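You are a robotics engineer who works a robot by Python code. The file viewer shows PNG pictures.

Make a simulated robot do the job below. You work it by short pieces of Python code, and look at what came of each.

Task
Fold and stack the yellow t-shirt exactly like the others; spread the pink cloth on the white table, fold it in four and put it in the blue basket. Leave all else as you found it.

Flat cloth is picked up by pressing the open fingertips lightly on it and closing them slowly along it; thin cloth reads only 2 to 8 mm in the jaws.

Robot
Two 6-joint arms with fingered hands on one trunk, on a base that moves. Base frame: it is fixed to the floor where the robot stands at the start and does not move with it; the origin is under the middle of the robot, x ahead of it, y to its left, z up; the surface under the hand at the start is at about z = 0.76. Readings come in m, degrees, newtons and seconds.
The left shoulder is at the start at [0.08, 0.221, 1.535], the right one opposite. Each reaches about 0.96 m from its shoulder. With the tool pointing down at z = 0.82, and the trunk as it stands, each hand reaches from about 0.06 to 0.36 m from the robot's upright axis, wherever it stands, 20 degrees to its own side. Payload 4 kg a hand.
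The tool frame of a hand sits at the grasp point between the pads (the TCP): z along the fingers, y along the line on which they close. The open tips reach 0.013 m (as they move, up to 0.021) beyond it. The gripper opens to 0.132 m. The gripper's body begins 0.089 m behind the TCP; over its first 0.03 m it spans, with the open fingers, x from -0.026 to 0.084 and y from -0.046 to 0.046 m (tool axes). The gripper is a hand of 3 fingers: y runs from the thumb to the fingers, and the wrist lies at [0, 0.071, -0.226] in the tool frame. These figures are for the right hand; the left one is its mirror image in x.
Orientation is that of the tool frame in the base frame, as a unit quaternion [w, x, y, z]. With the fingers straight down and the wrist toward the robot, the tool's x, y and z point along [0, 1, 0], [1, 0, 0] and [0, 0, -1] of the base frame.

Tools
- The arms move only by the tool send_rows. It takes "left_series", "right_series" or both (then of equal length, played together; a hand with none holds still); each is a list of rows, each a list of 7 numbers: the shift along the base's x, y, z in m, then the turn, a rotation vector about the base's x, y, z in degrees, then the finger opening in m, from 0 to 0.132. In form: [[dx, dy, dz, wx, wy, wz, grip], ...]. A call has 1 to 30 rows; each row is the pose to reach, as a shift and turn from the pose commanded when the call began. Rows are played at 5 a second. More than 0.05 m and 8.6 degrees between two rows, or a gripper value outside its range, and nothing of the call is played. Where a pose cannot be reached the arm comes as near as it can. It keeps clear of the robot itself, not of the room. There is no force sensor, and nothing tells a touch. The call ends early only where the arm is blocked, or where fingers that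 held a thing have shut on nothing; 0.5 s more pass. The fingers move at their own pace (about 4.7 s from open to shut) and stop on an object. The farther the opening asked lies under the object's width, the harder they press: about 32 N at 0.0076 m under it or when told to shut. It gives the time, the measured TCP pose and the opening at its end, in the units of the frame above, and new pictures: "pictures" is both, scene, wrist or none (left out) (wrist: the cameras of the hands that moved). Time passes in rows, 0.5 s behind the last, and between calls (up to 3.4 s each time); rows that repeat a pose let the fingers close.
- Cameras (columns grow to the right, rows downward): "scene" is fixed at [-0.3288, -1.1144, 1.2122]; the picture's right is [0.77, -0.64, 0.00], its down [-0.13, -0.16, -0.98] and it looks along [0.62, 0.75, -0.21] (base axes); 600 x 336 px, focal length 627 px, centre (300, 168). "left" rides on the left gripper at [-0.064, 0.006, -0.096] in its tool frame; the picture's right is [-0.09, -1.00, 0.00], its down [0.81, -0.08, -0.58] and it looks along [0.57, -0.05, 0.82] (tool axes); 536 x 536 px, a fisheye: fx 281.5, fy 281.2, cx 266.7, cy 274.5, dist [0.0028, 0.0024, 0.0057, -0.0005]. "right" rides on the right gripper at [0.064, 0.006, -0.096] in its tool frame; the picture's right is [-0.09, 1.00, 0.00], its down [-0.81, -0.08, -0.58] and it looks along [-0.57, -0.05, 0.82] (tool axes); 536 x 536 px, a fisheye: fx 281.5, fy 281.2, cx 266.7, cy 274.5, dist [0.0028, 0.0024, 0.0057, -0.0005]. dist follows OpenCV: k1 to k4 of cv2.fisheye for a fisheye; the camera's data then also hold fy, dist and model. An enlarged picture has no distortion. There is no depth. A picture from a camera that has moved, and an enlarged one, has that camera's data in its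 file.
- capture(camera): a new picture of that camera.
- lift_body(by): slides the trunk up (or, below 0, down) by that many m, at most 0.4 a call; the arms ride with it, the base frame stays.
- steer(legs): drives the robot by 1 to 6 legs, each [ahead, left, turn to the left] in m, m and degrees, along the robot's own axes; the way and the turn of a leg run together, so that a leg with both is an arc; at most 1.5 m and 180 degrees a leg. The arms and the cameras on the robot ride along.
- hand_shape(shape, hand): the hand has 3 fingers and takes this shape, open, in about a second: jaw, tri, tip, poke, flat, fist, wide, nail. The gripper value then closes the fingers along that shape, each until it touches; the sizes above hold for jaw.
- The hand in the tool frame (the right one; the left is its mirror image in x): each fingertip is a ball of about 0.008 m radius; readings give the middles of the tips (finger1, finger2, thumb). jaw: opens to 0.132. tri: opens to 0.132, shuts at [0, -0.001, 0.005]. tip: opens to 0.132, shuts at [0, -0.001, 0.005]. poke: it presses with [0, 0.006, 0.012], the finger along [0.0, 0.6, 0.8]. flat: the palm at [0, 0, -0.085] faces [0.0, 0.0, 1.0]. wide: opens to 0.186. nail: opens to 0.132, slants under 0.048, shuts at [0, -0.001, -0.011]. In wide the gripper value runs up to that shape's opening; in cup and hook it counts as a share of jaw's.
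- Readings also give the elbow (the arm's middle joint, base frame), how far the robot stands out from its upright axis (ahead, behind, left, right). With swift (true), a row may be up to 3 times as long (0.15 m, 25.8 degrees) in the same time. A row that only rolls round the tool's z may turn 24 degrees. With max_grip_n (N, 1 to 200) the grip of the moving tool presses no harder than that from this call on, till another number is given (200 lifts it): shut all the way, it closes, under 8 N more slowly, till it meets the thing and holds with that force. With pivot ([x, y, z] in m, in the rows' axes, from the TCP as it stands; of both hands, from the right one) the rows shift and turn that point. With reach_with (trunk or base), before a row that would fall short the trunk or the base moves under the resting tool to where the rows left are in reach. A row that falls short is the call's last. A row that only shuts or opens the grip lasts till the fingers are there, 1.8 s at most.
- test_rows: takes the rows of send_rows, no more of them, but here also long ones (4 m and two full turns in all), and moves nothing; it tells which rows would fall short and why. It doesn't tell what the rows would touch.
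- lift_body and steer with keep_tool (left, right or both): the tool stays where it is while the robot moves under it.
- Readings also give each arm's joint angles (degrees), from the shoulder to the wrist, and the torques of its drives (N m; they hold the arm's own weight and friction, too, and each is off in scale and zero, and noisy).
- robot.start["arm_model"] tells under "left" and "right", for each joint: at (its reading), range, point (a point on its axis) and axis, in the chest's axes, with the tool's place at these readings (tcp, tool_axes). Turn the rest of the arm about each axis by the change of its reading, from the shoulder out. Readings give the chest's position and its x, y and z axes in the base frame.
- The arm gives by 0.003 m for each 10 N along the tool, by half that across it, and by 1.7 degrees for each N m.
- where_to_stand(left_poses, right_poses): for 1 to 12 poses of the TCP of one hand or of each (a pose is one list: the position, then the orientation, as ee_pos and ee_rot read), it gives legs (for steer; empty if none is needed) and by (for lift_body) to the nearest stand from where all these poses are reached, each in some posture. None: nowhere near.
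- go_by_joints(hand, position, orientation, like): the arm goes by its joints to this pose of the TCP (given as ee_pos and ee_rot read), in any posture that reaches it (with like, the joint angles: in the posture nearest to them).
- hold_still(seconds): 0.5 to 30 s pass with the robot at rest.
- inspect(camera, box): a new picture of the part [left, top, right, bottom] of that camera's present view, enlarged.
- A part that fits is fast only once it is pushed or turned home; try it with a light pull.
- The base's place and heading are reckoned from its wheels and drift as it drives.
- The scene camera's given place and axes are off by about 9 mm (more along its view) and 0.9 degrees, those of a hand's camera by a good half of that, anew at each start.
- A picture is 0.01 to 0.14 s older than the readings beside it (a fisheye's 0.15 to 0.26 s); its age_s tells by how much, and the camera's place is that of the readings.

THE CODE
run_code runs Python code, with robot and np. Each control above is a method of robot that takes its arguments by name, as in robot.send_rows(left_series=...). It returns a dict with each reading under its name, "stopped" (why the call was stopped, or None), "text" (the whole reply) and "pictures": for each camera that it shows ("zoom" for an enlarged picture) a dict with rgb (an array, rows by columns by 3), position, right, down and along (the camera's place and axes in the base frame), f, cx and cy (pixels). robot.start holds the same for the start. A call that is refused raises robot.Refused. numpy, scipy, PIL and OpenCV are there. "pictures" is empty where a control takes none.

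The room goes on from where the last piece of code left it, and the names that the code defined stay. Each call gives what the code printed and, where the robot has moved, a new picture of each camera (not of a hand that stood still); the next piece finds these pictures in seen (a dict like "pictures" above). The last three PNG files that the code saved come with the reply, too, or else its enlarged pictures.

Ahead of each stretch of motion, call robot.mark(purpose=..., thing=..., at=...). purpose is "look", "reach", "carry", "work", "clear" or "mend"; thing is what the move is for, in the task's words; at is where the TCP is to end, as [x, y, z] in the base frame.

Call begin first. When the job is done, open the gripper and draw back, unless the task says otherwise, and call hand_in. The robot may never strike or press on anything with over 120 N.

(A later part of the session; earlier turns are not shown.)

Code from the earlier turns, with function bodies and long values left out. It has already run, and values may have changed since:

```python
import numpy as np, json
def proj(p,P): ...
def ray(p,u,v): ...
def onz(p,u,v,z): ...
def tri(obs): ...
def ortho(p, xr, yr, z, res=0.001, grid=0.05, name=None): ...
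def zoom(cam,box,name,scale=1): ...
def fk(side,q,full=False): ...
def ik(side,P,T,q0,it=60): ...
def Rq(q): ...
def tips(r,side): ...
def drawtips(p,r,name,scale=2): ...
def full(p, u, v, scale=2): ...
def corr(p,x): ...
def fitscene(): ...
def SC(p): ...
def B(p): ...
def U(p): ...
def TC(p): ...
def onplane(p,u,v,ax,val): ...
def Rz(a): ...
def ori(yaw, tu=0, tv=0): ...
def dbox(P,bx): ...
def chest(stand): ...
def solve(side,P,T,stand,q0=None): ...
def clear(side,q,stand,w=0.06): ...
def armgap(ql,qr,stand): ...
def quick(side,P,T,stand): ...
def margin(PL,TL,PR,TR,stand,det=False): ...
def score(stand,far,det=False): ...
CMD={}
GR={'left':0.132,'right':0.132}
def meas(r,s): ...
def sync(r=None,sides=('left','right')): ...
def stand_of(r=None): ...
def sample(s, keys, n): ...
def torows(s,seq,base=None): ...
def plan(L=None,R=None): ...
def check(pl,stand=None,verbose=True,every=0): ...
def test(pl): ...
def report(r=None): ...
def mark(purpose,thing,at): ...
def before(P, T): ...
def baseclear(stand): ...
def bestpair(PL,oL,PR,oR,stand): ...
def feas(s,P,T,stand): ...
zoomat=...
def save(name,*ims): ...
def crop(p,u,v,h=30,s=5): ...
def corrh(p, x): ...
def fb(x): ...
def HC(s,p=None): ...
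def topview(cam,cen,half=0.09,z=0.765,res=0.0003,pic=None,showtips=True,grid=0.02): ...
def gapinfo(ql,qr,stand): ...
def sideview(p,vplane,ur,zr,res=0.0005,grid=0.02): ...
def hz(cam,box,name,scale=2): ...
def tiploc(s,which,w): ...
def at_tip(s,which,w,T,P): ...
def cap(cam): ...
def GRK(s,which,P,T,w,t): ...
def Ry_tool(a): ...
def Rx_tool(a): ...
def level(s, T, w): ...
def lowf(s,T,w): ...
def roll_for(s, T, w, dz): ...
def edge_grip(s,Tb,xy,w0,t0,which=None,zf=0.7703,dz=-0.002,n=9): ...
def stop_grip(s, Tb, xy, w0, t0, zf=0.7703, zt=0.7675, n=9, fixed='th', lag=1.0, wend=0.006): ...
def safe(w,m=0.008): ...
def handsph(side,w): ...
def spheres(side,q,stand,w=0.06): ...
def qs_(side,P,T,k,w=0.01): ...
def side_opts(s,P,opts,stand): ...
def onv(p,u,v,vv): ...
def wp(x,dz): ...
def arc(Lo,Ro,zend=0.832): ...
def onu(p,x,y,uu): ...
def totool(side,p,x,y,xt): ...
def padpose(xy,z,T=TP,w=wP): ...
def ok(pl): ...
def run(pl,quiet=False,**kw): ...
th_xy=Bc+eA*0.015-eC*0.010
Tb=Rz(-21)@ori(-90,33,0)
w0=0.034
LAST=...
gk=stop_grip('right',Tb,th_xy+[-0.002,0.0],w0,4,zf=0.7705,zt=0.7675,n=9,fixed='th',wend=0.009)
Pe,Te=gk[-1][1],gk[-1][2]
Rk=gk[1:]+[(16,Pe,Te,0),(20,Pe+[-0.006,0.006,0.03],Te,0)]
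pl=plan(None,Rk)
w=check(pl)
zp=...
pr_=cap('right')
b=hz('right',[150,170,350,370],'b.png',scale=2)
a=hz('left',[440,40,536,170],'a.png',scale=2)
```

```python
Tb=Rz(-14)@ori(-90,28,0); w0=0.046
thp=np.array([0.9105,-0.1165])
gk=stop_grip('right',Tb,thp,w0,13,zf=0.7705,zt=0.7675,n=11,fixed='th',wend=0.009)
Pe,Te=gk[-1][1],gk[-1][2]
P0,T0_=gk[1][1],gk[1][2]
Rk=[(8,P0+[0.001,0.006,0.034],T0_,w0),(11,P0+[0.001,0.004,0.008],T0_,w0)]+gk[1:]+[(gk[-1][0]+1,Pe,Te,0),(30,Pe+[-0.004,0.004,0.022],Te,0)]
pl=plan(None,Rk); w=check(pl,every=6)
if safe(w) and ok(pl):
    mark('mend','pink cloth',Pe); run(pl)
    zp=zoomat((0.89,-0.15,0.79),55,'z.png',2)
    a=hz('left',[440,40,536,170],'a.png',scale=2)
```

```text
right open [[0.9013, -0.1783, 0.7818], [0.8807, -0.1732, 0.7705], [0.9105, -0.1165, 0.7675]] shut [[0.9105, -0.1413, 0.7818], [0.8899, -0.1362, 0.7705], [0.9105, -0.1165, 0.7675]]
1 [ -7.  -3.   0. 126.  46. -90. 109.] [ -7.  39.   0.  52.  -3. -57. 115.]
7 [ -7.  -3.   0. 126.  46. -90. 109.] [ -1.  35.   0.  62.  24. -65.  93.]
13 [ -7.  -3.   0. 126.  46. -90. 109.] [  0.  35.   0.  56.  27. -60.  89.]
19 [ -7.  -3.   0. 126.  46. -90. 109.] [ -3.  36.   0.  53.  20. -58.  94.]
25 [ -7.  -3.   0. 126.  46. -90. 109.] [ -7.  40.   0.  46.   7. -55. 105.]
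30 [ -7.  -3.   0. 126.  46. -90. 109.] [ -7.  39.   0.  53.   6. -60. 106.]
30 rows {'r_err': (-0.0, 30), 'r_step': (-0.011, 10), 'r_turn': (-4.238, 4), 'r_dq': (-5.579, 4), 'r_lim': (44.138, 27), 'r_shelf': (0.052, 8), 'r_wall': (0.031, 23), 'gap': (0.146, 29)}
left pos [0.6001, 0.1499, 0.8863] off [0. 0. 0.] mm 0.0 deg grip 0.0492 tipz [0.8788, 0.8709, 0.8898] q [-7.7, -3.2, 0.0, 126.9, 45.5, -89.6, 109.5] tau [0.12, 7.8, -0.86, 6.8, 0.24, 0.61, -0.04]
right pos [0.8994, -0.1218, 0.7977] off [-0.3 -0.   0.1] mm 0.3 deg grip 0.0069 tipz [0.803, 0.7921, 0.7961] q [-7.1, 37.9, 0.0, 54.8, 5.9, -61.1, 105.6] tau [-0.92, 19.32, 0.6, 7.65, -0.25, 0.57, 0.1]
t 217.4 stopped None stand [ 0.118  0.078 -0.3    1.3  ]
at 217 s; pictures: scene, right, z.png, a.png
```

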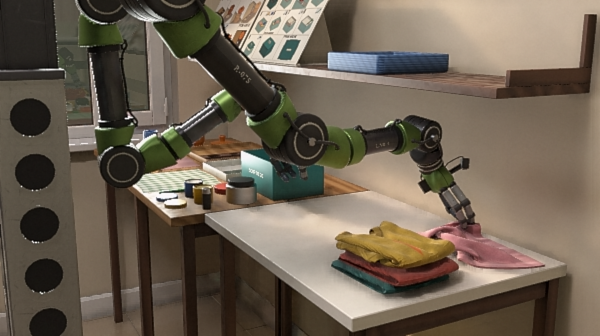

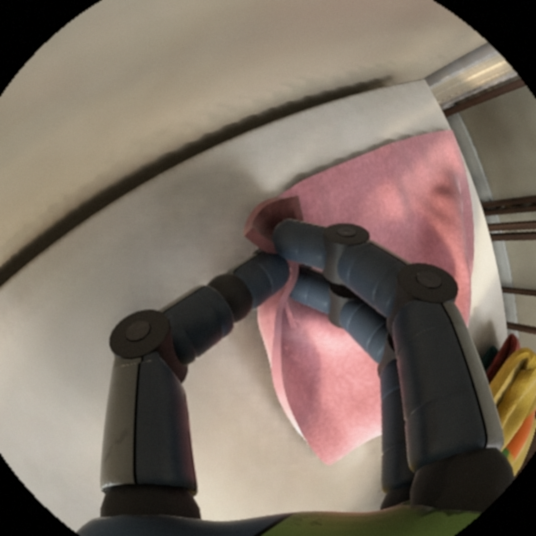

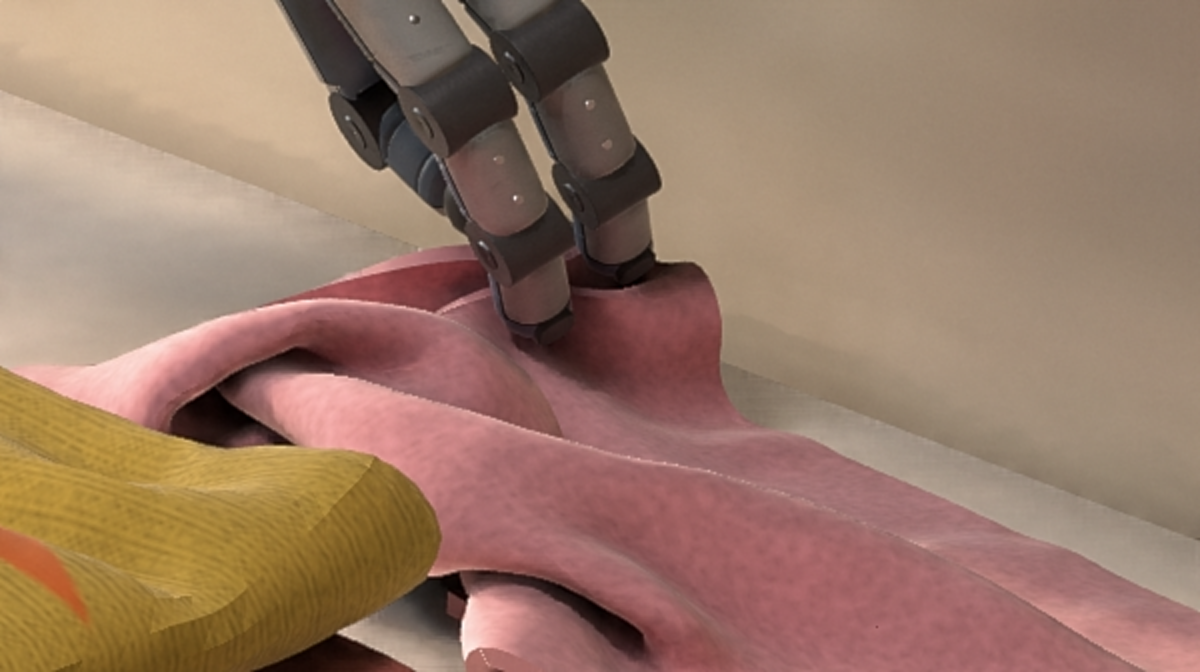

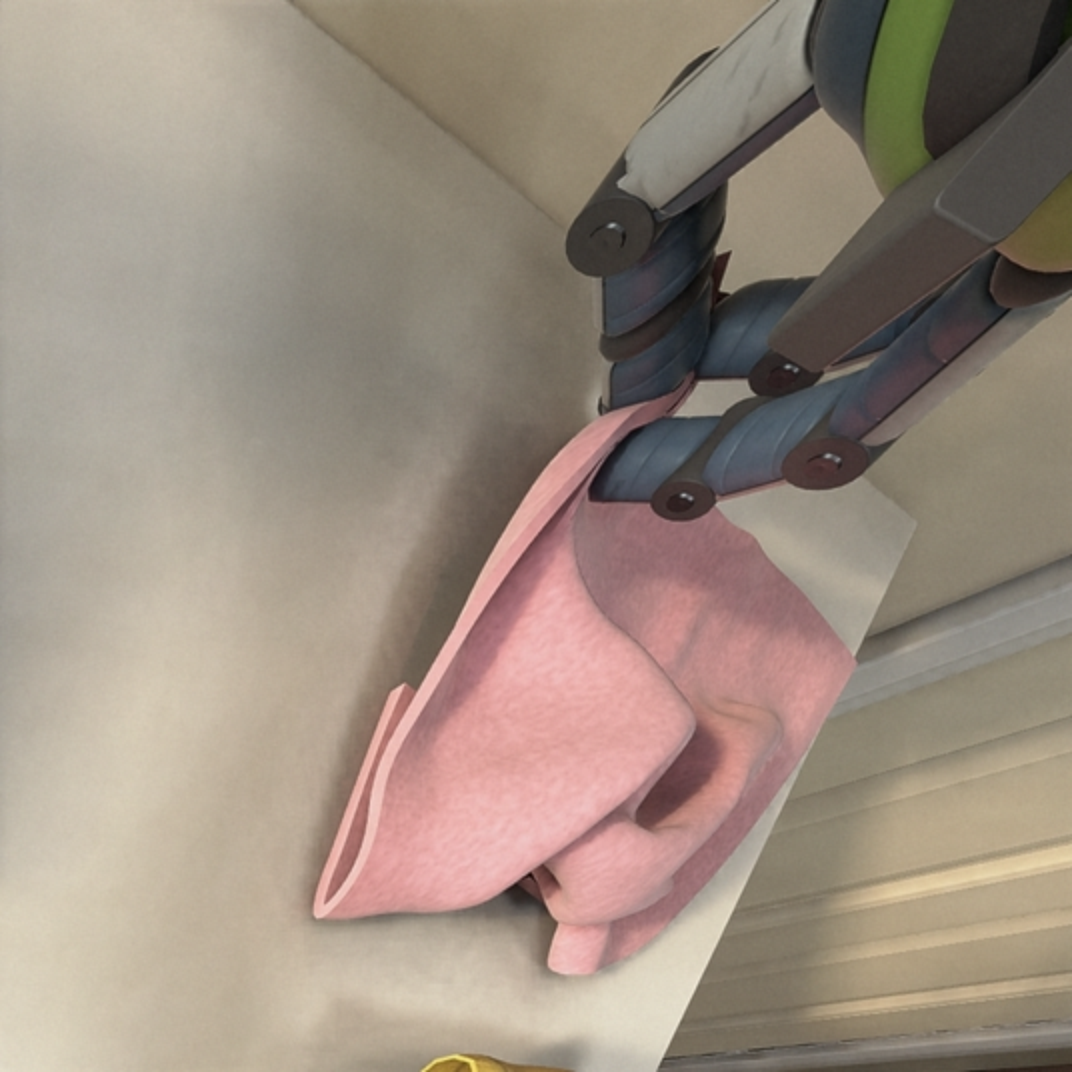

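```python
Rk=[(6,(0.868,-0.025,0.85),ori(-102,33,-10),0),(12,(0.79,0.06,0.905),ori(-96,36,-2),0),(18,(0.688,0.08,0.965),ori(-92,33,3),0)]
Lk=[(14,(0.52,0.24,0.84),ori(92,25,-15),0.05)]
pl=plan(Lk,Rk); w=check(pl,every=4)
st=list(stand_of()); 
for d in (0.05,0.1,0.15):
    s2=list(st); s2[3]+=d; q,e=solve('right',np.array(Rk[-1][1])+[0,0,d],Rk[-1][2],tuple(s2),np.array(LAST['right_joint angles'],float)); print(d,clear('right',q,tuple(s2),0))
if safe(w) and ok(pl):
    mark('carry','pink cloth',(0.688,0.08,1.11)); run(pl)
    zp=zoomat((0.72,0.0,0.86),110,'z.png',2)
```

```text
1 [ -7.  -4.   0. 127.  46. -90. 109.] [ -8.  38.   0.  55.   7. -61. 105.]
5 [ -1.  -9.   0. 129.  50. -90. 102.] [ -9.  28.   0.  76.  24. -64.  97.]
9 [  8. -17.   0. 131.  56. -92.  90.] [-14.  23.   0.  89.  28. -68.  99.]
13 [ 16. -20.   0. 131.  60. -96.  82.] [-18.  17.   0. 103.  28. -74. 104.]
17 [ 17. -21.   0. 131.  60. -96.  81.] [-21.  13.   0. 119.  29. -86. 111.]
18 [ 17. -21.   0. 131.  60. -96.  81.] [-21.  12.   0. 120.  29. -86. 112.]
18 rows {'l_err': (-0.0, 18), 'l_step': (-0.014, 7), 'l_turn': (-0.779, 7), 'l_dq': (-3.041, 8), 'l_lim': (16.244, 10), 'l_jar': (0.071, 14), 'r_err': (-0.0, 18), 'r_step': (-0.026, 15), 'r_turn': (-5.391, 4), 'r_dq': (-5.971, 3), 'r_lim': (26.514, 18), 'r_shelf': (0.02, 8), 'r_wall': (0.038, 1), 'gap': (0.147, 1)}
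0.05 {'shelf': 0.019, 'box': 0.29, 'jar': 0.334, 'wall': 0.268}
0.1 {'shelf': 0.044, 'box': 0.315, 'jar': 0.363, 'wall': 0.268}
0.15 {'shelf': 0.023, 'box': 0.345, 'jar': 0.395, 'wall': 0.268}
left pos [0.5202, 0.2398, 0.8398] off [ 0.2 -0.2 -0.2] mm 0.4 deg grip 0.0492 tipz [0.8313, 0.8216, 0.8456] q [15.2, -20.7, 0.0, 131.0, 59.8, -95.4, 82.2] tau [-0.26, 2.83, -0.96, 6.96, 0.33, 0.43, -0.05]
right pos [0.6879, 0.0806, 0.965] off [-0.1  0.6  0. ] mm 0.1 deg grip 0.005 tipz [0.9679, 0.954, 0.965] q [-21.0, 12.3, 0.0, 121.1, 28.8, -86.8, 111.5] tau [-0.65, 11.83, 0.69, 6.42, 0.17, 0.86, 0.05]
t 222.2 stopped None stand [ 0.118  0.078 -0.3    1.3  ]
at 222 s; pictures: scene, right, left, z.png
```

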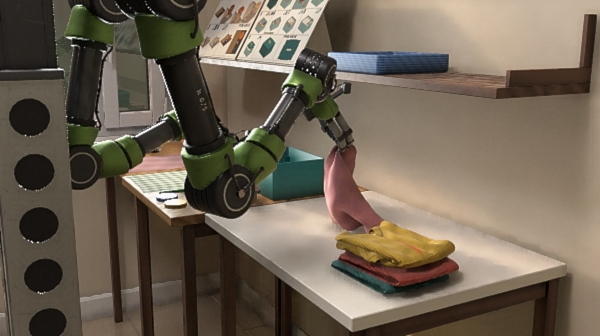

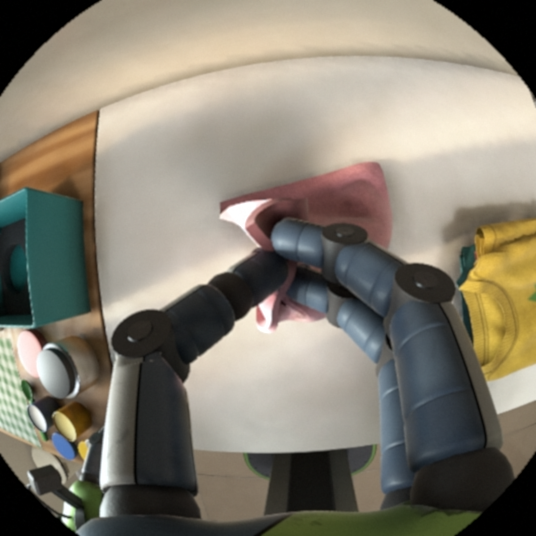

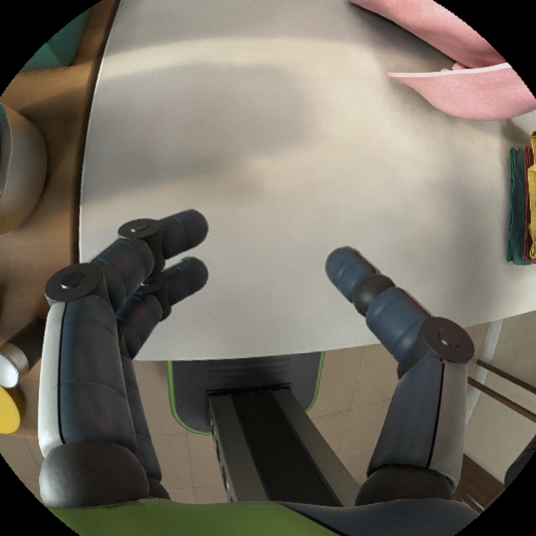

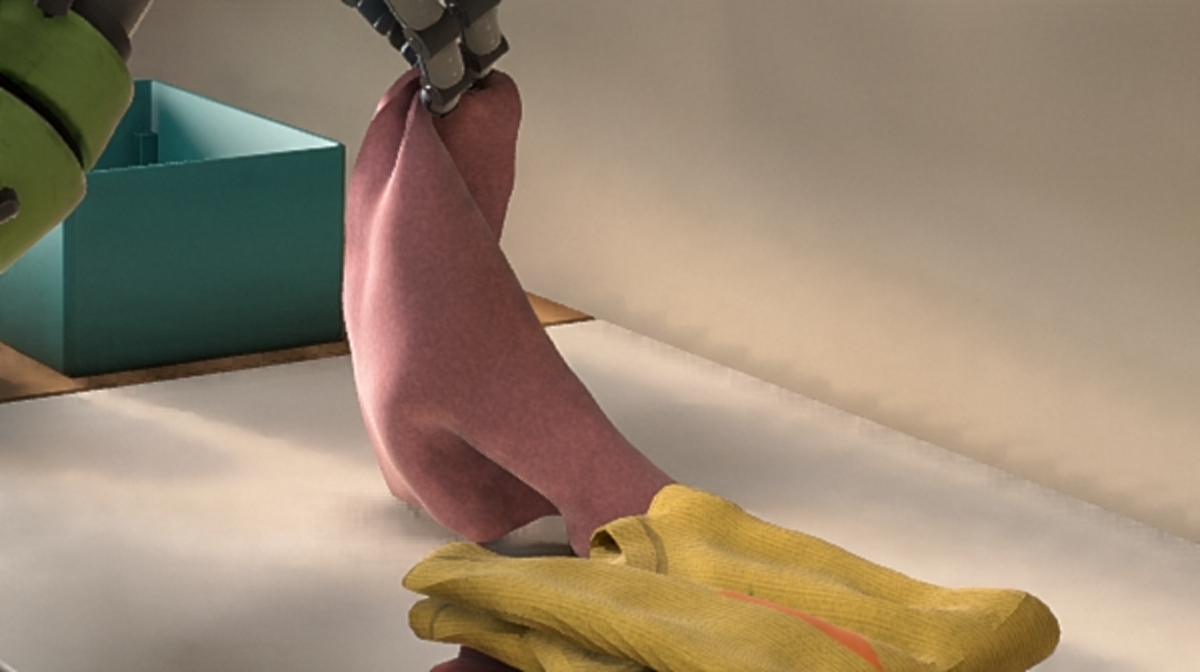

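```python
LAST=robot.lift_body(by=0.14); sync(); report()
zp=zoomat((0.69,0.06,0.95),160,'z.png',2)
a=hz('left',[330,0,536,200],'a.png',scale=2)
```

```text
left pos [0.5201, 0.2391, 0.9797] off [0. 0. 0.] mm 0.0 deg grip 0.0492 tipz [0.9712, 0.9615, 0.9855] q [15.1, -20.7, 0.0, 131.0, 59.7, -95.3, 82.3] tau [0.11, 2.68, -0.75, 7.62, 0.47, 0.23, -0.03]
right pos [0.6883, 0.0802, 1.1047] off [0. 0. 0.] mm 0.0 deg grip 0.005 tipz [1.1076, 1.0937, 1.1047] q [-20.9, 12.3, 0.0, 121.1, 28.9, -86.8, 111.4] tau [-0.71, 11.79, 0.64, 6.37, 0.11, 0.74, 0.08]
t 224.6 stopped None stand [ 0.118  0.078 -0.3    1.44 ]
at 225 s; pictures: scene, right, left, z.png, a.png
```

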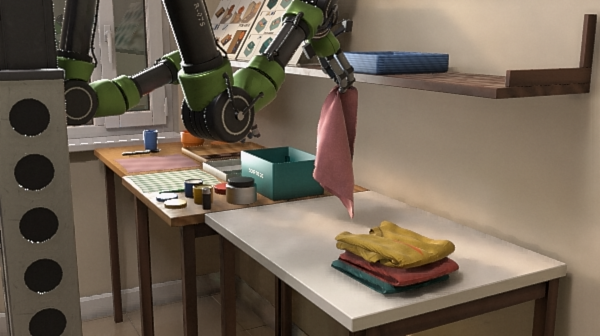

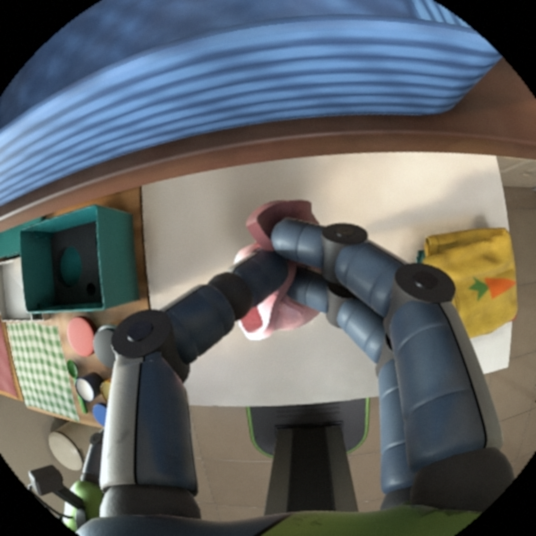

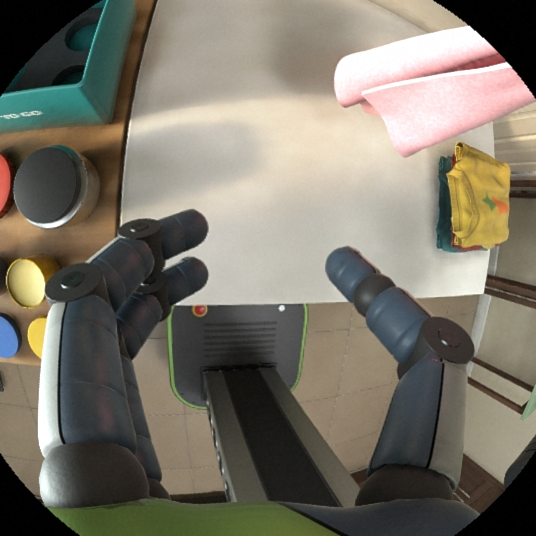

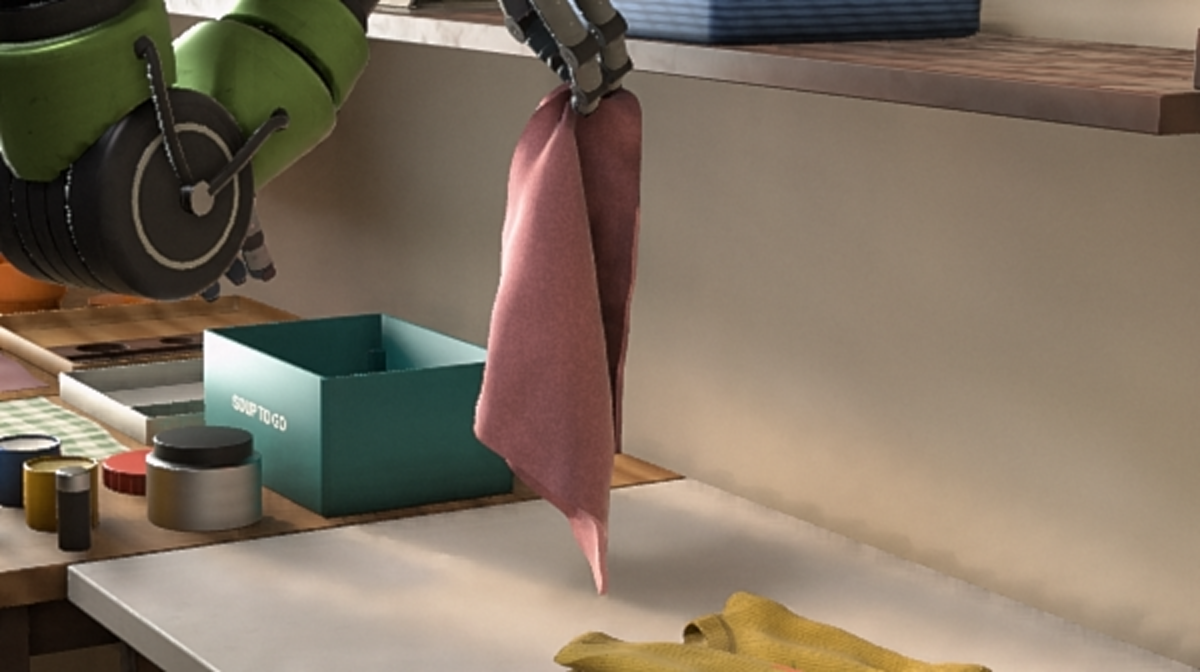

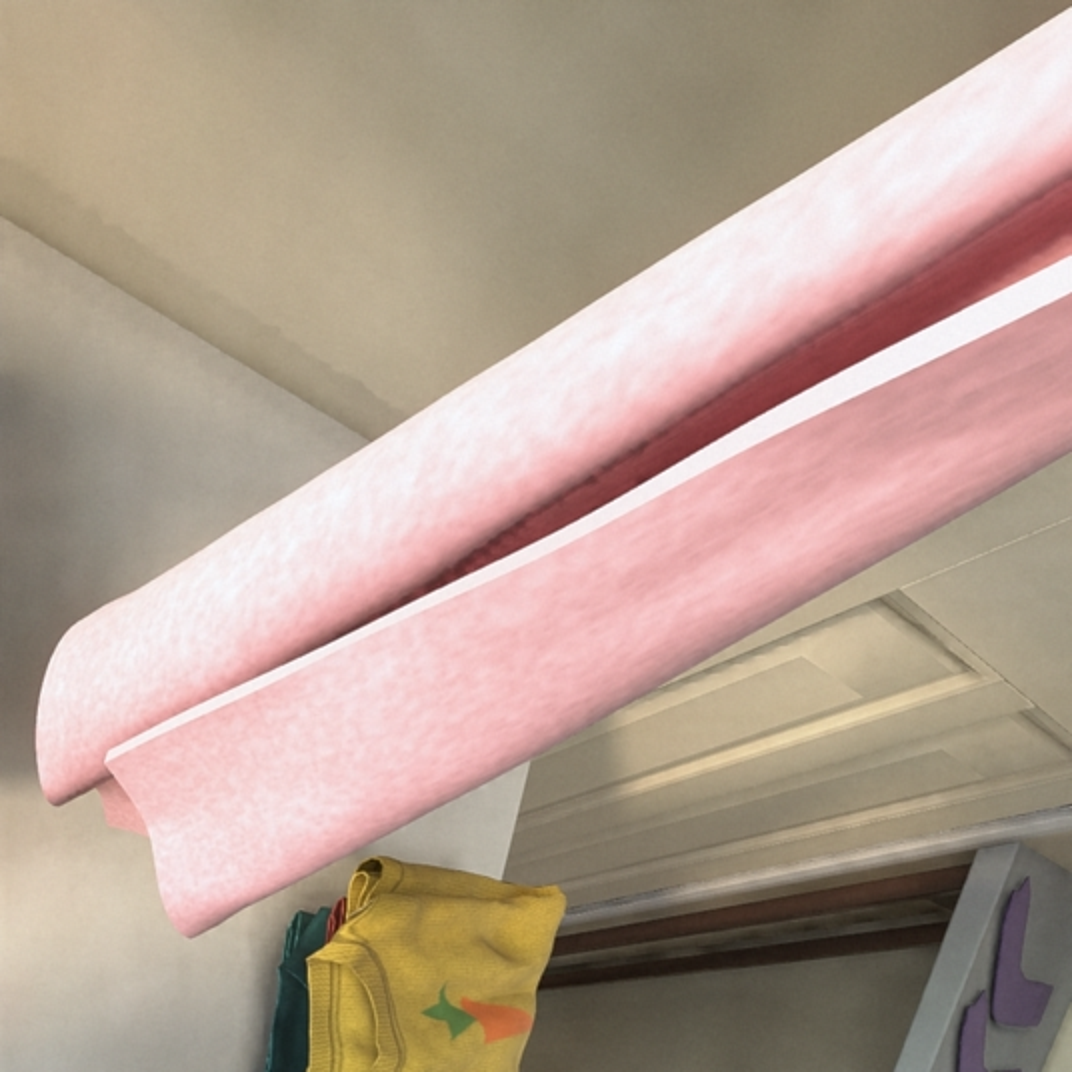

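```python
b=hz('right',[220,230,340,350],'b.png',scale=2)
a2=hz('left',[335,60,425,160],'a.png',scale=2)
print('near fold',tri([(a,190/2,936/2),(zp,476/2,433/2)]))
for z in (0.87,0.885,0.9,0.915): print(z,onz(a,106/2,757/2,z).round(3),onz(a,55/2,803/2,z).round(3))
print('D',onu(zp,604/2,594/2,0.70).round(3),'C',onu(zp,619/2,452/2,0.72).round(3))
```

```text
near fold (array([0.612, 0.081, 0.891]), [7.062647593719245e-06, 7.0626475938892636e-06])
0.87 [0.68  0.117 0.87 ] [0.659 0.138 0.87 ]
0.885 [0.67  0.128 0.885] [0.65  0.147 0.885]
0.9 [0.66  0.139 0.9  ] [0.642 0.157 0.9  ]
0.915 [0.65  0.149 0.915] [0.633 0.166 0.915]
D [0.7   0.066 0.778] C [0.72  0.082 0.866]
at 229 s; pictures: b.png, a.png
```

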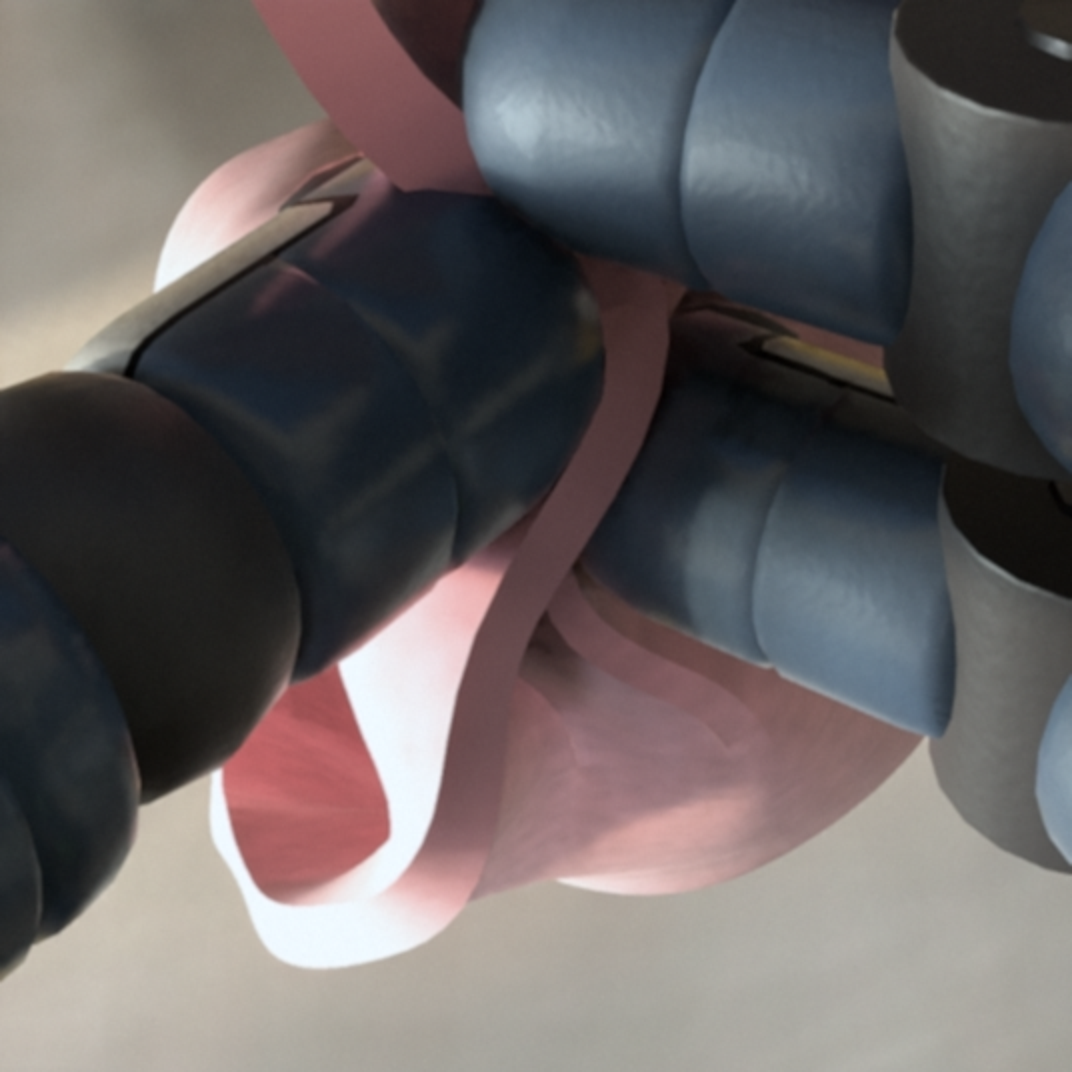

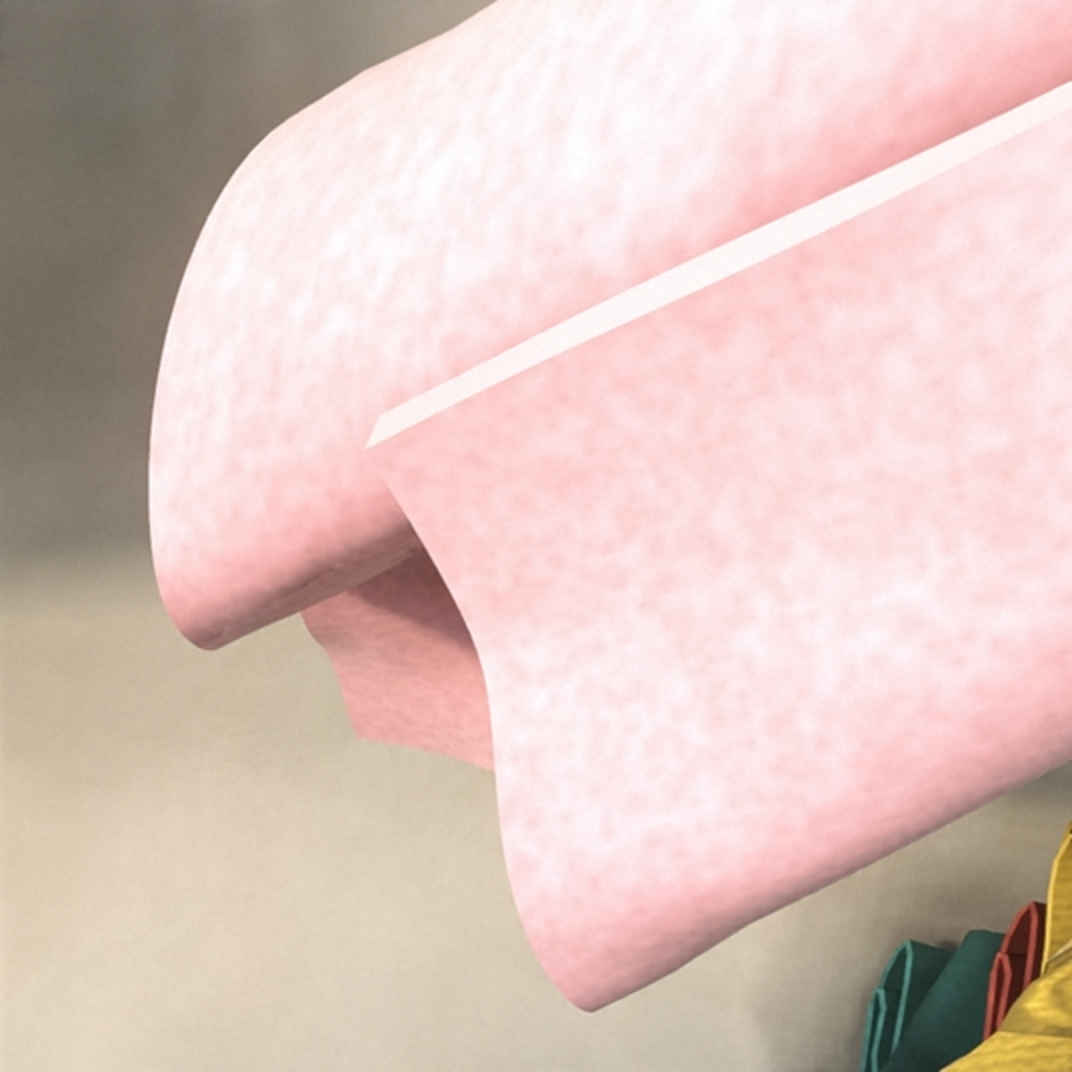

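```python
def ray_(p,x,y): return ray(p,x,y)
n_=np.cross(ray(a,112/2,752/2),ray(a,1060/2,278/2)); n_/=np.linalg.norm(n_)
def onplane(p,x,y,n,o): d=ray(p,x,y); return p['position']+d*((o-p['position'])@n)/(d@n)
for xy in [(430,880),(330,940),(260,920),(225,850),(217,780)]:
    print('edge',xy,onplane(b,xy[0]/2,xy[1]/2,n_,a['position']).round(3))
for z in (0.88,0.895):
    print(z,[onz(a2,x/2,y/2,z)[:2].round(3).tolist() for x,y in[(368,447),(440,560),(485,680),(498,830),(530,950),(590,1010)]])
n2=np.cross(ray(a,80/2,622/2),ray(a,1060/2,15/2)); n2/=np.linalg.norm(n2)
for xy in [(160,280),(200,190),(320,125)]: print('pleat2',[onz(b,xy[0]/2,xy[1]/2,z).round(3).tolist() for z in(0.86,0.89,0.92)])
for xy in [(150,480),(210,648),(270,135),(400,560)]: print('pleat2 L',[onz(a2,xy[0]/2,xy[1]/2,z).round(3).tolist() for z in(0.83,0.85,0.87)])
for xy in [(650,893),(850,810),(925,745)]: print('near fold R',[onz(b,xy[0]/2,xy[1]/2,z).round(3).tolist() for z in(0.89,0.95)])
print('scene notch',[onu(zp,508/2,462/2,u).round(3).tolist() for u in(0.63,0.66,0.69)])
```

```text
edge (430, 880) [0.655 0.092 1.071]
edge (330, 940) [0.651 0.099 1.068]
edge (260, 920) [0.649 0.106 1.055]
edge (225, 850) [0.65  0.113 1.033]
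edge (217, 780) [0.651 0.118 1.01 ]
0.88 [[0.68, 0.123], [0.669, 0.109], [0.656, 0.099], [0.638, 0.093], [0.624, 0.084], [0.617, 0.071]]
0.895 [[0.669, 0.134], [0.66, 0.121], [0.648, 0.111], [0.631, 0.106], [0.617, 0.098], [0.611, 0.086]]
pleat2 [[0.699, 0.153, 0.86], [0.698, 0.146, 0.89], [0.697, 0.139, 0.92]]
pleat2 [[0.711, 0.145, 0.86], [0.71, 0.139, 0.89], [0.708, 0.133, 0.92]]
pleat2 [[0.719, 0.126, 0.86], [0.717, 0.122, 0.89], [0.714, 0.117, 0.92]]
pleat2 L [[0.7, 0.126, 0.83], [0.687, 0.138, 0.85], [0.675, 0.149, 0.87]]
pleat2 L [[0.679, 0.112, 0.83], [0.668, 0.124, 0.85], [0.657, 0.137, 0.87]]
pleat2 L [[0.751, 0.112, 0.83], [0.735, 0.124, 0.85], [0.718, 0.137, 0.87]]
pleat2 L [[0.699, 0.077, 0.83], [0.687, 0.093, 0.85], [0.674, 0.108, 0.87]]
near fold R [[0.608, 0.087, 0.89], [0.623, 0.084, 0.95]]
near fold R [[0.617, 0.059, 0.89], [0.631, 0.061, 0.95]]
near fold R [[0.625, 0.048, 0.89], [0.637, 0.052, 0.95]]
scene notch [[0.63, 0.072, 0.872], [0.66, 0.122, 0.858], [0.69, 0.172, 0.843]]
at 229 s; pictures: none, as the robot has not moved
```

```python
def oriL(az,dip): return Rz(az)@ori(90,90-dip,0)
for az,dip in ((-100,30),(-90,30),(-80,30),(-70,30),(-90,45),(-70,45)):
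    T=oriL(az,dip); P=np.array([0.656,0.116,0.908]); z=T[:,2]
    Lk=[(16,P-z*0.07+[0,0,0.02],T,0.035),(22,P,T,0.035)]
    pl=plan(Lk,None); print(az,dip); w=check(pl,every=15); print(ok(pl))
```

```text
-100 30
1 [ 16. -20.   0. 130.  61. -97.  81.] [-21.  12.   0. 120.  29. -86. 112.]
16 [   8.   34.    0.   52.   45. -115.  -19.] [-21.  12.   0. 120.  29. -86. 112.]
22 [   1.   34.    0.   40.   43. -115.  -24.] [-21.  12.   0. 120.  29. -86. 112.]
22 rows {'l_err': (-0.194, 13), 'l_step': (-0.019, 19), 'l_turn': (-9.293, 9), 'l_dq': (-10.338, 12), 'l_lim': (0.0, 6), 'l_shelf': (-0.033, 15), 'gap': (0.073, 19)}
TEST left hand would fall short: row 7, 8, 9, 10, 11, 12, 13, 14, 15, 16, 17, 18, 19, 20, 21, 22 (row 7: joint 5 at its end (1 is at the shoulder); short by 0.012 m and 9.0 degrees; no clear posture reaches the last pose from here; it does with the base 0.212 m ahead and 0.212 to the left; it does with the tool turned by [-5.0, -14.0, 26.0] degrees about the base axes; with reach_with the robot looks for a place from which the rows are in reach)
left 
False
-90 30
1 [ 16. -20.   0. 130.  60. -97.  81.] [-21.  12.   0. 120.  29. -86. 112.]
16 [  10.   25.    0.   66.   56. -115.   -6.] [-21.  12.   0. 120.  29. -86. 112.]
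22 [   2.   26.    0.   54.   52. -115.  -12.] [-21.  12.   0. 120.  29. -86. 112.]
22 rows {'l_err': (-0.164, 14), 'l_step': (-0.019, 19), 'l_turn': (-8.456, 8), 'l_dq': (-8.313, 11), 'l_lim': (0.0, 7), 'l_shelf': (-0.019, 15), 'gap': (0.068, 19)}
TEST left hand would fall short: row 7, 8, 9, 10, 11, 12, 13, 14, 15, 16, 17, 18, 19, 20, 21, 22 (row 7: joint 5 at its end (1 is at the shoulder); short by 0.004 m and 3.0 degrees; no clear posture reaches the last pose from here; it does with the base 0.141 m ahead and 0.141 to the left; it does with the tool turned by [-1.0, -7.0, 13.0] degrees about the base axes; with reach_with the robot looks for a place from which the rows are in reach)
left 
False
-80 30
1 [ 16. -20.   0. 130.  60. -97.  81.] [-21.  12.   0. 120.  29. -86. 112.]
16 [  11.   17.    0.   77.   63. -115.    4.] [-21.  12.   0. 120.  29. -86. 112.]
22 [   3.   19.    0.   64.   59. -115.   -3.] [-21.  12.   0. 120.  29. -86. 112.]
22 rows {'l_err': (-0.123, 15), 'l_step': (-0.019, 19), 'l_turn': (-7.635, 9), 'l_dq': (-6.937, 11), 'l_lim': (0.0, 8), 'l_shelf': (0.016, 16), 'gap': (0.066, 19)}
TEST left hand would fall short: row 8, 9, 10, 11, 12, 13, 14, 15, 16, 17, 18, 19, 20, 21, 22 (row 8: joint 5 at its end (1 is at the shoulder); short by 0.005 m and 4.0 degrees; the last pose is in reach with the trunk moved by 0.05 m; with reach_with the robot looks for a place from which the rows are in reach)
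left 
False
-70 30
1 [ 16. -20.   0. 130.  60. -96.  81.] [-21.  12.   0. 120.  29. -86. 112.]
16 [  11.    9.    0.   87.   67. -115.   12.] [-21.  12.   0. 120.  29. -86. 112.]
22 [   4.   13.    0.   73.   63. -113.    5.] [-21.  12.   0. 120.  29. -86. 112.]
22 rows {'l_err': (-0.071, 15), 'l_step': (-0.019, 19), 'l_turn': (-6.838, 8), 'l_dq': (-6.159, 9), 'l_lim': (0.0, 9), 'l_shelf': (0.057, 17), 'gap': (0.072, 19)}
TEST left hand would fall short: row 10, 11, 12, 13, 14, 15, 16, 17, 18, 19 (row 10: joint 5 at its end (1 is at the shoulder); short by 0.01 m and 7.0 degrees; another posture of the arm reaches the last pose; with reach_with the robot looks for a place from which the rows are in reach)
left 
False
-90 45
1 [ 16. -20.   0. 130.  60. -97.  81.] [-21.  12.   0. 120.  29. -86. 112.]
16 [   5.   24.    0.   79.   52. -115.    9.] [-21.  12.   0. 120.  29. -86. 112.]
22 [  -2.   24.    0.   65.   46. -115.    1.] [-21.  12.   0. 120.  29. -86. 112.]
22 rows {'l_err': (-0.185, 15), 'l_step': (-0.02, 19), 'l_turn': (-8.298, 8), 'l_dq': (-7.119, 11), 'l_lim': (0.0, 7), 'l_shelf': (-0.04, 19), 'gap': (0.026, 19)}
TEST left hand would fall short: row 7, 8, 9, 10, 11, 12, 13, 14, 15, 16, 17, 18, 19, 20, 21, 22 (row 7: joint 5 at its end (1 is at the shoulder); short by 0.007 m and 5.0 degrees; the last pose is in reach with the trunk moved by 0.1 m; with reach_with the robot looks for a place from which the rows are in reach)
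left 
False
-70 45
1 [ 16. -20.   0. 130.  60. -96.  81.] [-21.  12.   0. 120.  29. -86. 112.]
16 [   6.   12.    0.   94.   61. -115.   28.] [-21.  12.   0. 120.  29. -86. 112.]
22 [  -1.   14.    0.   80.   55. -115.   19.] [-21.  12.   0. 120.  29. -86. 112.]
22 rows {'l_err': (-0.091, 15), 'l_step': (-0.02, 19), 'l_turn': (-6.544, 9), 'l_dq': (-4.946, 10), 'l_lim': (0.0, 9), 'l_shelf': (0.026, 19), 'gap': (0.024, 18)}
TEST left hand would fall short: row 9, 10, 11, 12, 13, 14, 15, 16, 17, 18, 19, 20, 21, 22 (row 9: joint 5 at its end (1 is at the shoulder); short by 0.007 m and 5.0 degrees; the last pose is in reach with the trunk moved by 0.05 m; with reach_with the robot looks for a place from which the rows are in reach)
left 
False
at 231 s; pictures: scene
```

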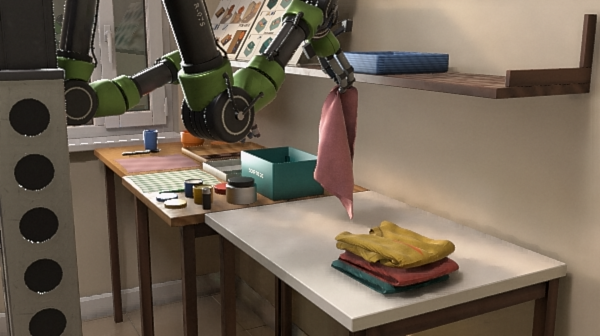

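```python
PB,TB=CMD['right']; relA=np.array([0.656,0.116,0.908])-PB
qL0=np.array(LAST['left_joint angles'],float); qR0=np.array(LAST['right_joint angles'],float)
for zt,zb in ((1.44,1.105),(1.54,1.12),(1.54,1.17)):
  st=list(stand_of()); st[3]=zt; st=tuple(st)
  for ub,vb in ((0.66,0.0),(0.66,0.05)):
    for rot in (35,50,65):
        P=np.array([ub,vb,zb]); T=Rz(rot)@TB
        q,e=solve('right',P,T,st,qR0); A=P+Rz(rot)@relA
        az=-130+rot+25; TL=oriL(az,15); ql,el=solve('left',A,TL,st,qL0); ql2,el2=solve('left',A-TL[:,2]*0.06+[0,0,0.04],TL,st,qL0)
        print(zt,zb,vb,rot,'R',round(e,3),q.round(0)[[1,3,5,6]],clear('right',q,st,0)['shelf'],'| L az',az,round(el,3),ql.round(0)[[1,3,5,6]],round(el2,3),ql2.round(0)[[1,3,5]],'gap',round(armgap(ql,q,st),3))
```

```text
1.44 1.105 0.0 35 R 0.0 [  14.  118. -115.   83.] 0.045 | L az -70 0.0 [   7.   71. -100.   -4.] 0.0 [   1.   88. -110.] gap 0.095
1.44 1.105 0.0 50 R 0.069 [  19.  111. -115.   74.] 0.01 | L az -55 0.0 [ -2.  82. -81.   1.] 0.0 [-10.  99. -90.] gap 0.129
1.44 1.105 0.0 65 R 0.141 [  25.  103. -115.   66.] -0.004 | L az -40 0.0 [ -8.  88. -58.   5.] 0.0 [-18. 106. -63.] gap 0.175
1.44 1.105 0.05 35 R 0.0 [  15.  117. -110.   85.] 0.045 | L az -70 0.0 [   6.   72. -107.   -6.] 0.013 [   1.   87. -115.] gap 0.095
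1.44 1.105 0.05 50 R 0.037 [  19.  110. -115.   76.] 0.026 | L az -55 0.0 [ -3.  83. -89.  -0.] 0.0 [-10.  99. -99.] gap 0.111
1.44 1.105 0.05 65 R 0.108 [  25.  102. -115.   68.] -0.009 | L az -40 0.0 [-10.  90. -67.   4.] 0.0 [-20. 107. -74.] gap 0.153
1.54 1.12 0.0 35 R 0.0 [   8.  110. -108.   70.] 0.044 | L az -70 0.0 [ 15.  44. -95. -23.] 0.0 [   5.   69. -106.] gap 0.095
1.54 1.12 0.0 50 R 0.03 [  13.  103. -115.   60.] 0.026 | L az -55 0.0 [  4.  59. -79. -16.] 0.0 [ -7.  81. -87.] gap 0.107
1.54 1.12 0.0 65 R 0.107 [  19.   96. -115.   50.] -0.01 | L az -40 0.0 [ -2.  66. -57. -14.] 0.0 [-15.  88. -61.] gap 0.149
1.54 1.12 0.05 35 R 0.0 [   8.  110. -103.   73.] 0.044 | L az -70 0.0 [  14.   45. -101.  -24.] 0.0 [   5.   68. -112.] gap 0.095
1.54 1.12 0.05 50 R 0.0 [  14.  103. -115.   63.] 0.041 | L az -55 0.0 [  3.  60. -86. -16.] 0.0 [ -7.  82. -96.] gap 0.095
1.54 1.12 0.05 65 R 0.071 [  19.   95. -115.   53.] 0.002 | L az -40 0.0 [ -4.  69. -65. -13.] 0.0 [-16.  90. -72.] gap 0.128
1.54 1.17 0.0 35 R 0.0 [  11.  115. -112.   77.] 0.054 | L az -70 0.0 [  9.  62. -98. -11.] 0.0 [   2.   81. -108.] gap 0.095
1.54 1.17 0.0 50 R 0.054 [  16.  108. -115.   68.] 0.042 | L az -55 0.0 [ -0.  73. -80.  -5.] 0.0 [ -9.  92. -89.] gap 0.12
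1.54 1.17 0.0 65 R 0.13 [  22.  100. -115.   59.] 0.053 | L az -40 0.0 [ -6.  80. -57.  -2.] 0.0 [-17.  99. -62.] gap 0.165
1.54 1.17 0.05 35 R 0.0 [  12.  114. -107.   80.] 0.054 | L az -70 0.0 [   8.   63. -105.  -13.] 0.003 [   2.   80. -115.] gap 0.095
1.54 1.17 0.05 50 R 0.021 [  17.  107. -115.   71.] 0.047 | L az -55 0.0 [ -1.  75. -88.  -6.] 0.0 [ -9.  93. -97.] gap 0.104
1.54 1.17 0.05 65 R 0.095 [  22.  100. -115.   61.] 0.043 | L az -40 0.0 [ -8.  82. -66.  -3.] 0.0 [-19. 100. -73.] gap 0.143
at 231 s; pictures: none, as the robot has not moved
```

```python
TL=oriL(-60,18); A=np.array([0.612,0.033,0.928])
Rk=[(10,(0.662,0.03,1.125),ori(-51,33,0),0)]
Lk=[(14,A-TL[:,2]*0.095+[0,0,0.015],TL,0.036)]
pl=plan(Lk,Rk); w=check(pl,every=4)
if safe(w) and ok(pl):
    mark('reach','pink cloth',A); run(pl)
    zp=zoomat((0.64,0.04,0.96),150,'z.png',2)
    pl_=cap('left'); pr_=cap('right')
```

```text
1 [ 16. -21.   0. 130.  60. -96.  81.] [-21.  13.   0. 120.  29. -87. 111.]
5 [ 15. -21.   0. 125.  68. -97.  60.] [ -19.   15.    0.  122.   33. -105.   96.]
9 [  11.  -16.    0.  112.   75. -103.   31.] [ -18.   18.    0.  123.   33. -115.   82.]
13 [   7.   -9.    0.  102.   76. -107.   11.] [ -18.   18.    0.  123.   33. -115.   82.]
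14 [   6.   -9.    0.  101.   76. -108.   10.] [ -18.   18.    0.  123.   33. -115.   82.]
14 rows {'l_err': (-0.0, 14), 'l_step': (-0.015, 7), 'l_turn': (-7.486, 8), 'l_dq': (-7.625, 7), 'l_lim': (7.354, 14), 'r_err': (-0.047, 10), 'r_step': (-0.009, 5), 'r_turn': (-6.206, 5), 'r_dq': (-5.338, 5), 'r_lim': (0.0, 8), 'r_shelf': (0.024, 1), 'gap': (0.125, 14)}
NOT RUN ['r_err']
at 231 s; pictures: none, as the robot has not moved
```

```python
st=stand_of()
for rot in (38,46):
  for tu in (33,42):
    for tv in (-20,0,20):
        T=Rz(rot)@ori(-90,tu,0)@Rx_tool(tv); P=np.array([0.662,0.04,1.115])
        q,e=solve('right',P,T,st,qR0); print(rot,tu,tv,'z',T[:,2].round(2),round(e,3),q.round(0),clear('right',q,st,0)['shelf'])
```

```text
38 33 -20 z [ 0.61  0.05 -0.79] 0.0 [ -18.   12.    0.  126.   32. -110.   83.] 0.044
38 33 0 z [ 0.43  0.34 -0.84] 0.002 [  -8.   17.    0.  117.   58. -115.   82.] 0.041
38 33 20 z [ 0.19  0.58 -0.79] 0.029 [  -1.   21.    0.  104.   79. -115.   81.] 0.023
38 42 -20 z [ 0.71  0.12 -0.7 ] 0.0 [ -16.    6.    0.  129.   34. -100.   77.] 0.044
38 42 0 z [ 0.53  0.41 -0.74] 0.0 [  -5.   11.    0.  120.   60. -109.   74.] 0.042
38 42 20 z [ 0.28  0.66 -0.7 ] 0.008 [   1.   18.    0.  106.   80. -115.   72.] 0.031
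46 33 -20 z [ 0.6   0.13 -0.79] 0.0 [ -15.   13.    0.  124.   38. -114.   76.] 0.042
46 33 0 z [ 0.38  0.39 -0.84] 0.035 [  -6.   19.    0.  114.   62. -115.   77.] 0.025
46 33 20 z [ 0.11  0.61 -0.79] 0.07 [  -1.   25.    0.   98.   82. -115.   78.] 0.007
46 42 -20 z [ 0.68  0.21 -0.7 ] 0.0 [ -13.    8.    0.  127.   41. -105.   71.] 0.043
46 42 0 z [ 0.46  0.48 -0.74] 0.0 [  -4.   14.    0.  117.   64. -114.   70.] 0.04
46 42 20 z [ 0.19  0.69 -0.7 ] 0.05 [   1.   21.    0.  101.   83. -115.   69.] 0.012
at 231 s; pictures: none, as the robot has not moved
```

```python
TRp=Rz(42)@ori(-90,36,0)@Rx_tool(-14)
TL=oriL(-62,18); A=np.array([0.616,0.04,0.92])
Rk=[(10,(0.664,0.035,1.118),TRp,0)]
Lk=[(14,A-TL[:,2]*0.095+[0,0,0.015],TL,0.036)]
pl=plan(Lk,Rk); w=check(pl,every=4)
if safe(w) and ok(pl):
    mark('reach','pink cloth',A); run(pl)
    zp=zoomat((0.64,0.04,0.96),150,'z.png',2)
    pl_=cap('left'); pr_=cap('right')
```

```text
1 [ 16. -21.   0. 130.  60. -96.  81.] [-21.  12.   0. 121.  29. -87. 110.]
5 [ 16. -20.   0. 124.  69. -98.  60.] [-16.  12.   0. 123.  38. -99.  94.]
9 [  12.  -14.    0.  110.   76. -105.   29.] [ -12.   13.    0.  124.   44. -111.   78.]
13 [   8.   -7.    0.   98.   76. -110.    9.] [ -12.   13.    0.  124.   44. -112.   77.]
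14 [   8.   -6.    0.   98.   76. -111.    8.] [ -12.   13.    0.  124.   44. -112.   77.]
14 rows {'l_err': (-0.0, 14), 'l_step': (-0.014, 8), 'l_turn': (-7.635, 8), 'l_dq': (-7.793, 7), 'l_lim': (4.333, 14), 'r_err': (-0.0, 14), 'r_step': (-0.008, 5), 'r_turn': (-5.632, 5), 'r_dq': (-5.064, 5), 'r_lim': (2.98, 14), 'r_shelf': (0.024, 1), 'gap': (0.122, 14)}
left pos [0.5736, 0.1197, 0.9647] off [-0.  -0.   0.3] mm 0.6 deg grip 0.0356 tipz [0.9745, 0.952, 0.9633] q [7.1, -6.1, 0.0, 97.6, 76.1, -110.7, 8.3] tau [-0.31, 7.13, -0.76, 7.01, 0.61, -0.1, -0.15]
right pos [0.6634, 0.0348, 1.1188] off [-0.6 -0.2  0.8] mm 0.3 deg grip 0.005 tipz [1.1241, 1.1102, 1.1175] q [-11.1, 12.6, 0.0, 125.1, 44.4, -112.4, 77.7] tau [-0.64, 10.71, 0.61, 5.93, 0.3, 0.67, -0.01]
t 233.8 stopped None stand [ 0.118  0.078 -0.3    1.44 ]
at 234 s; pictures: scene, right, left, z.png
```

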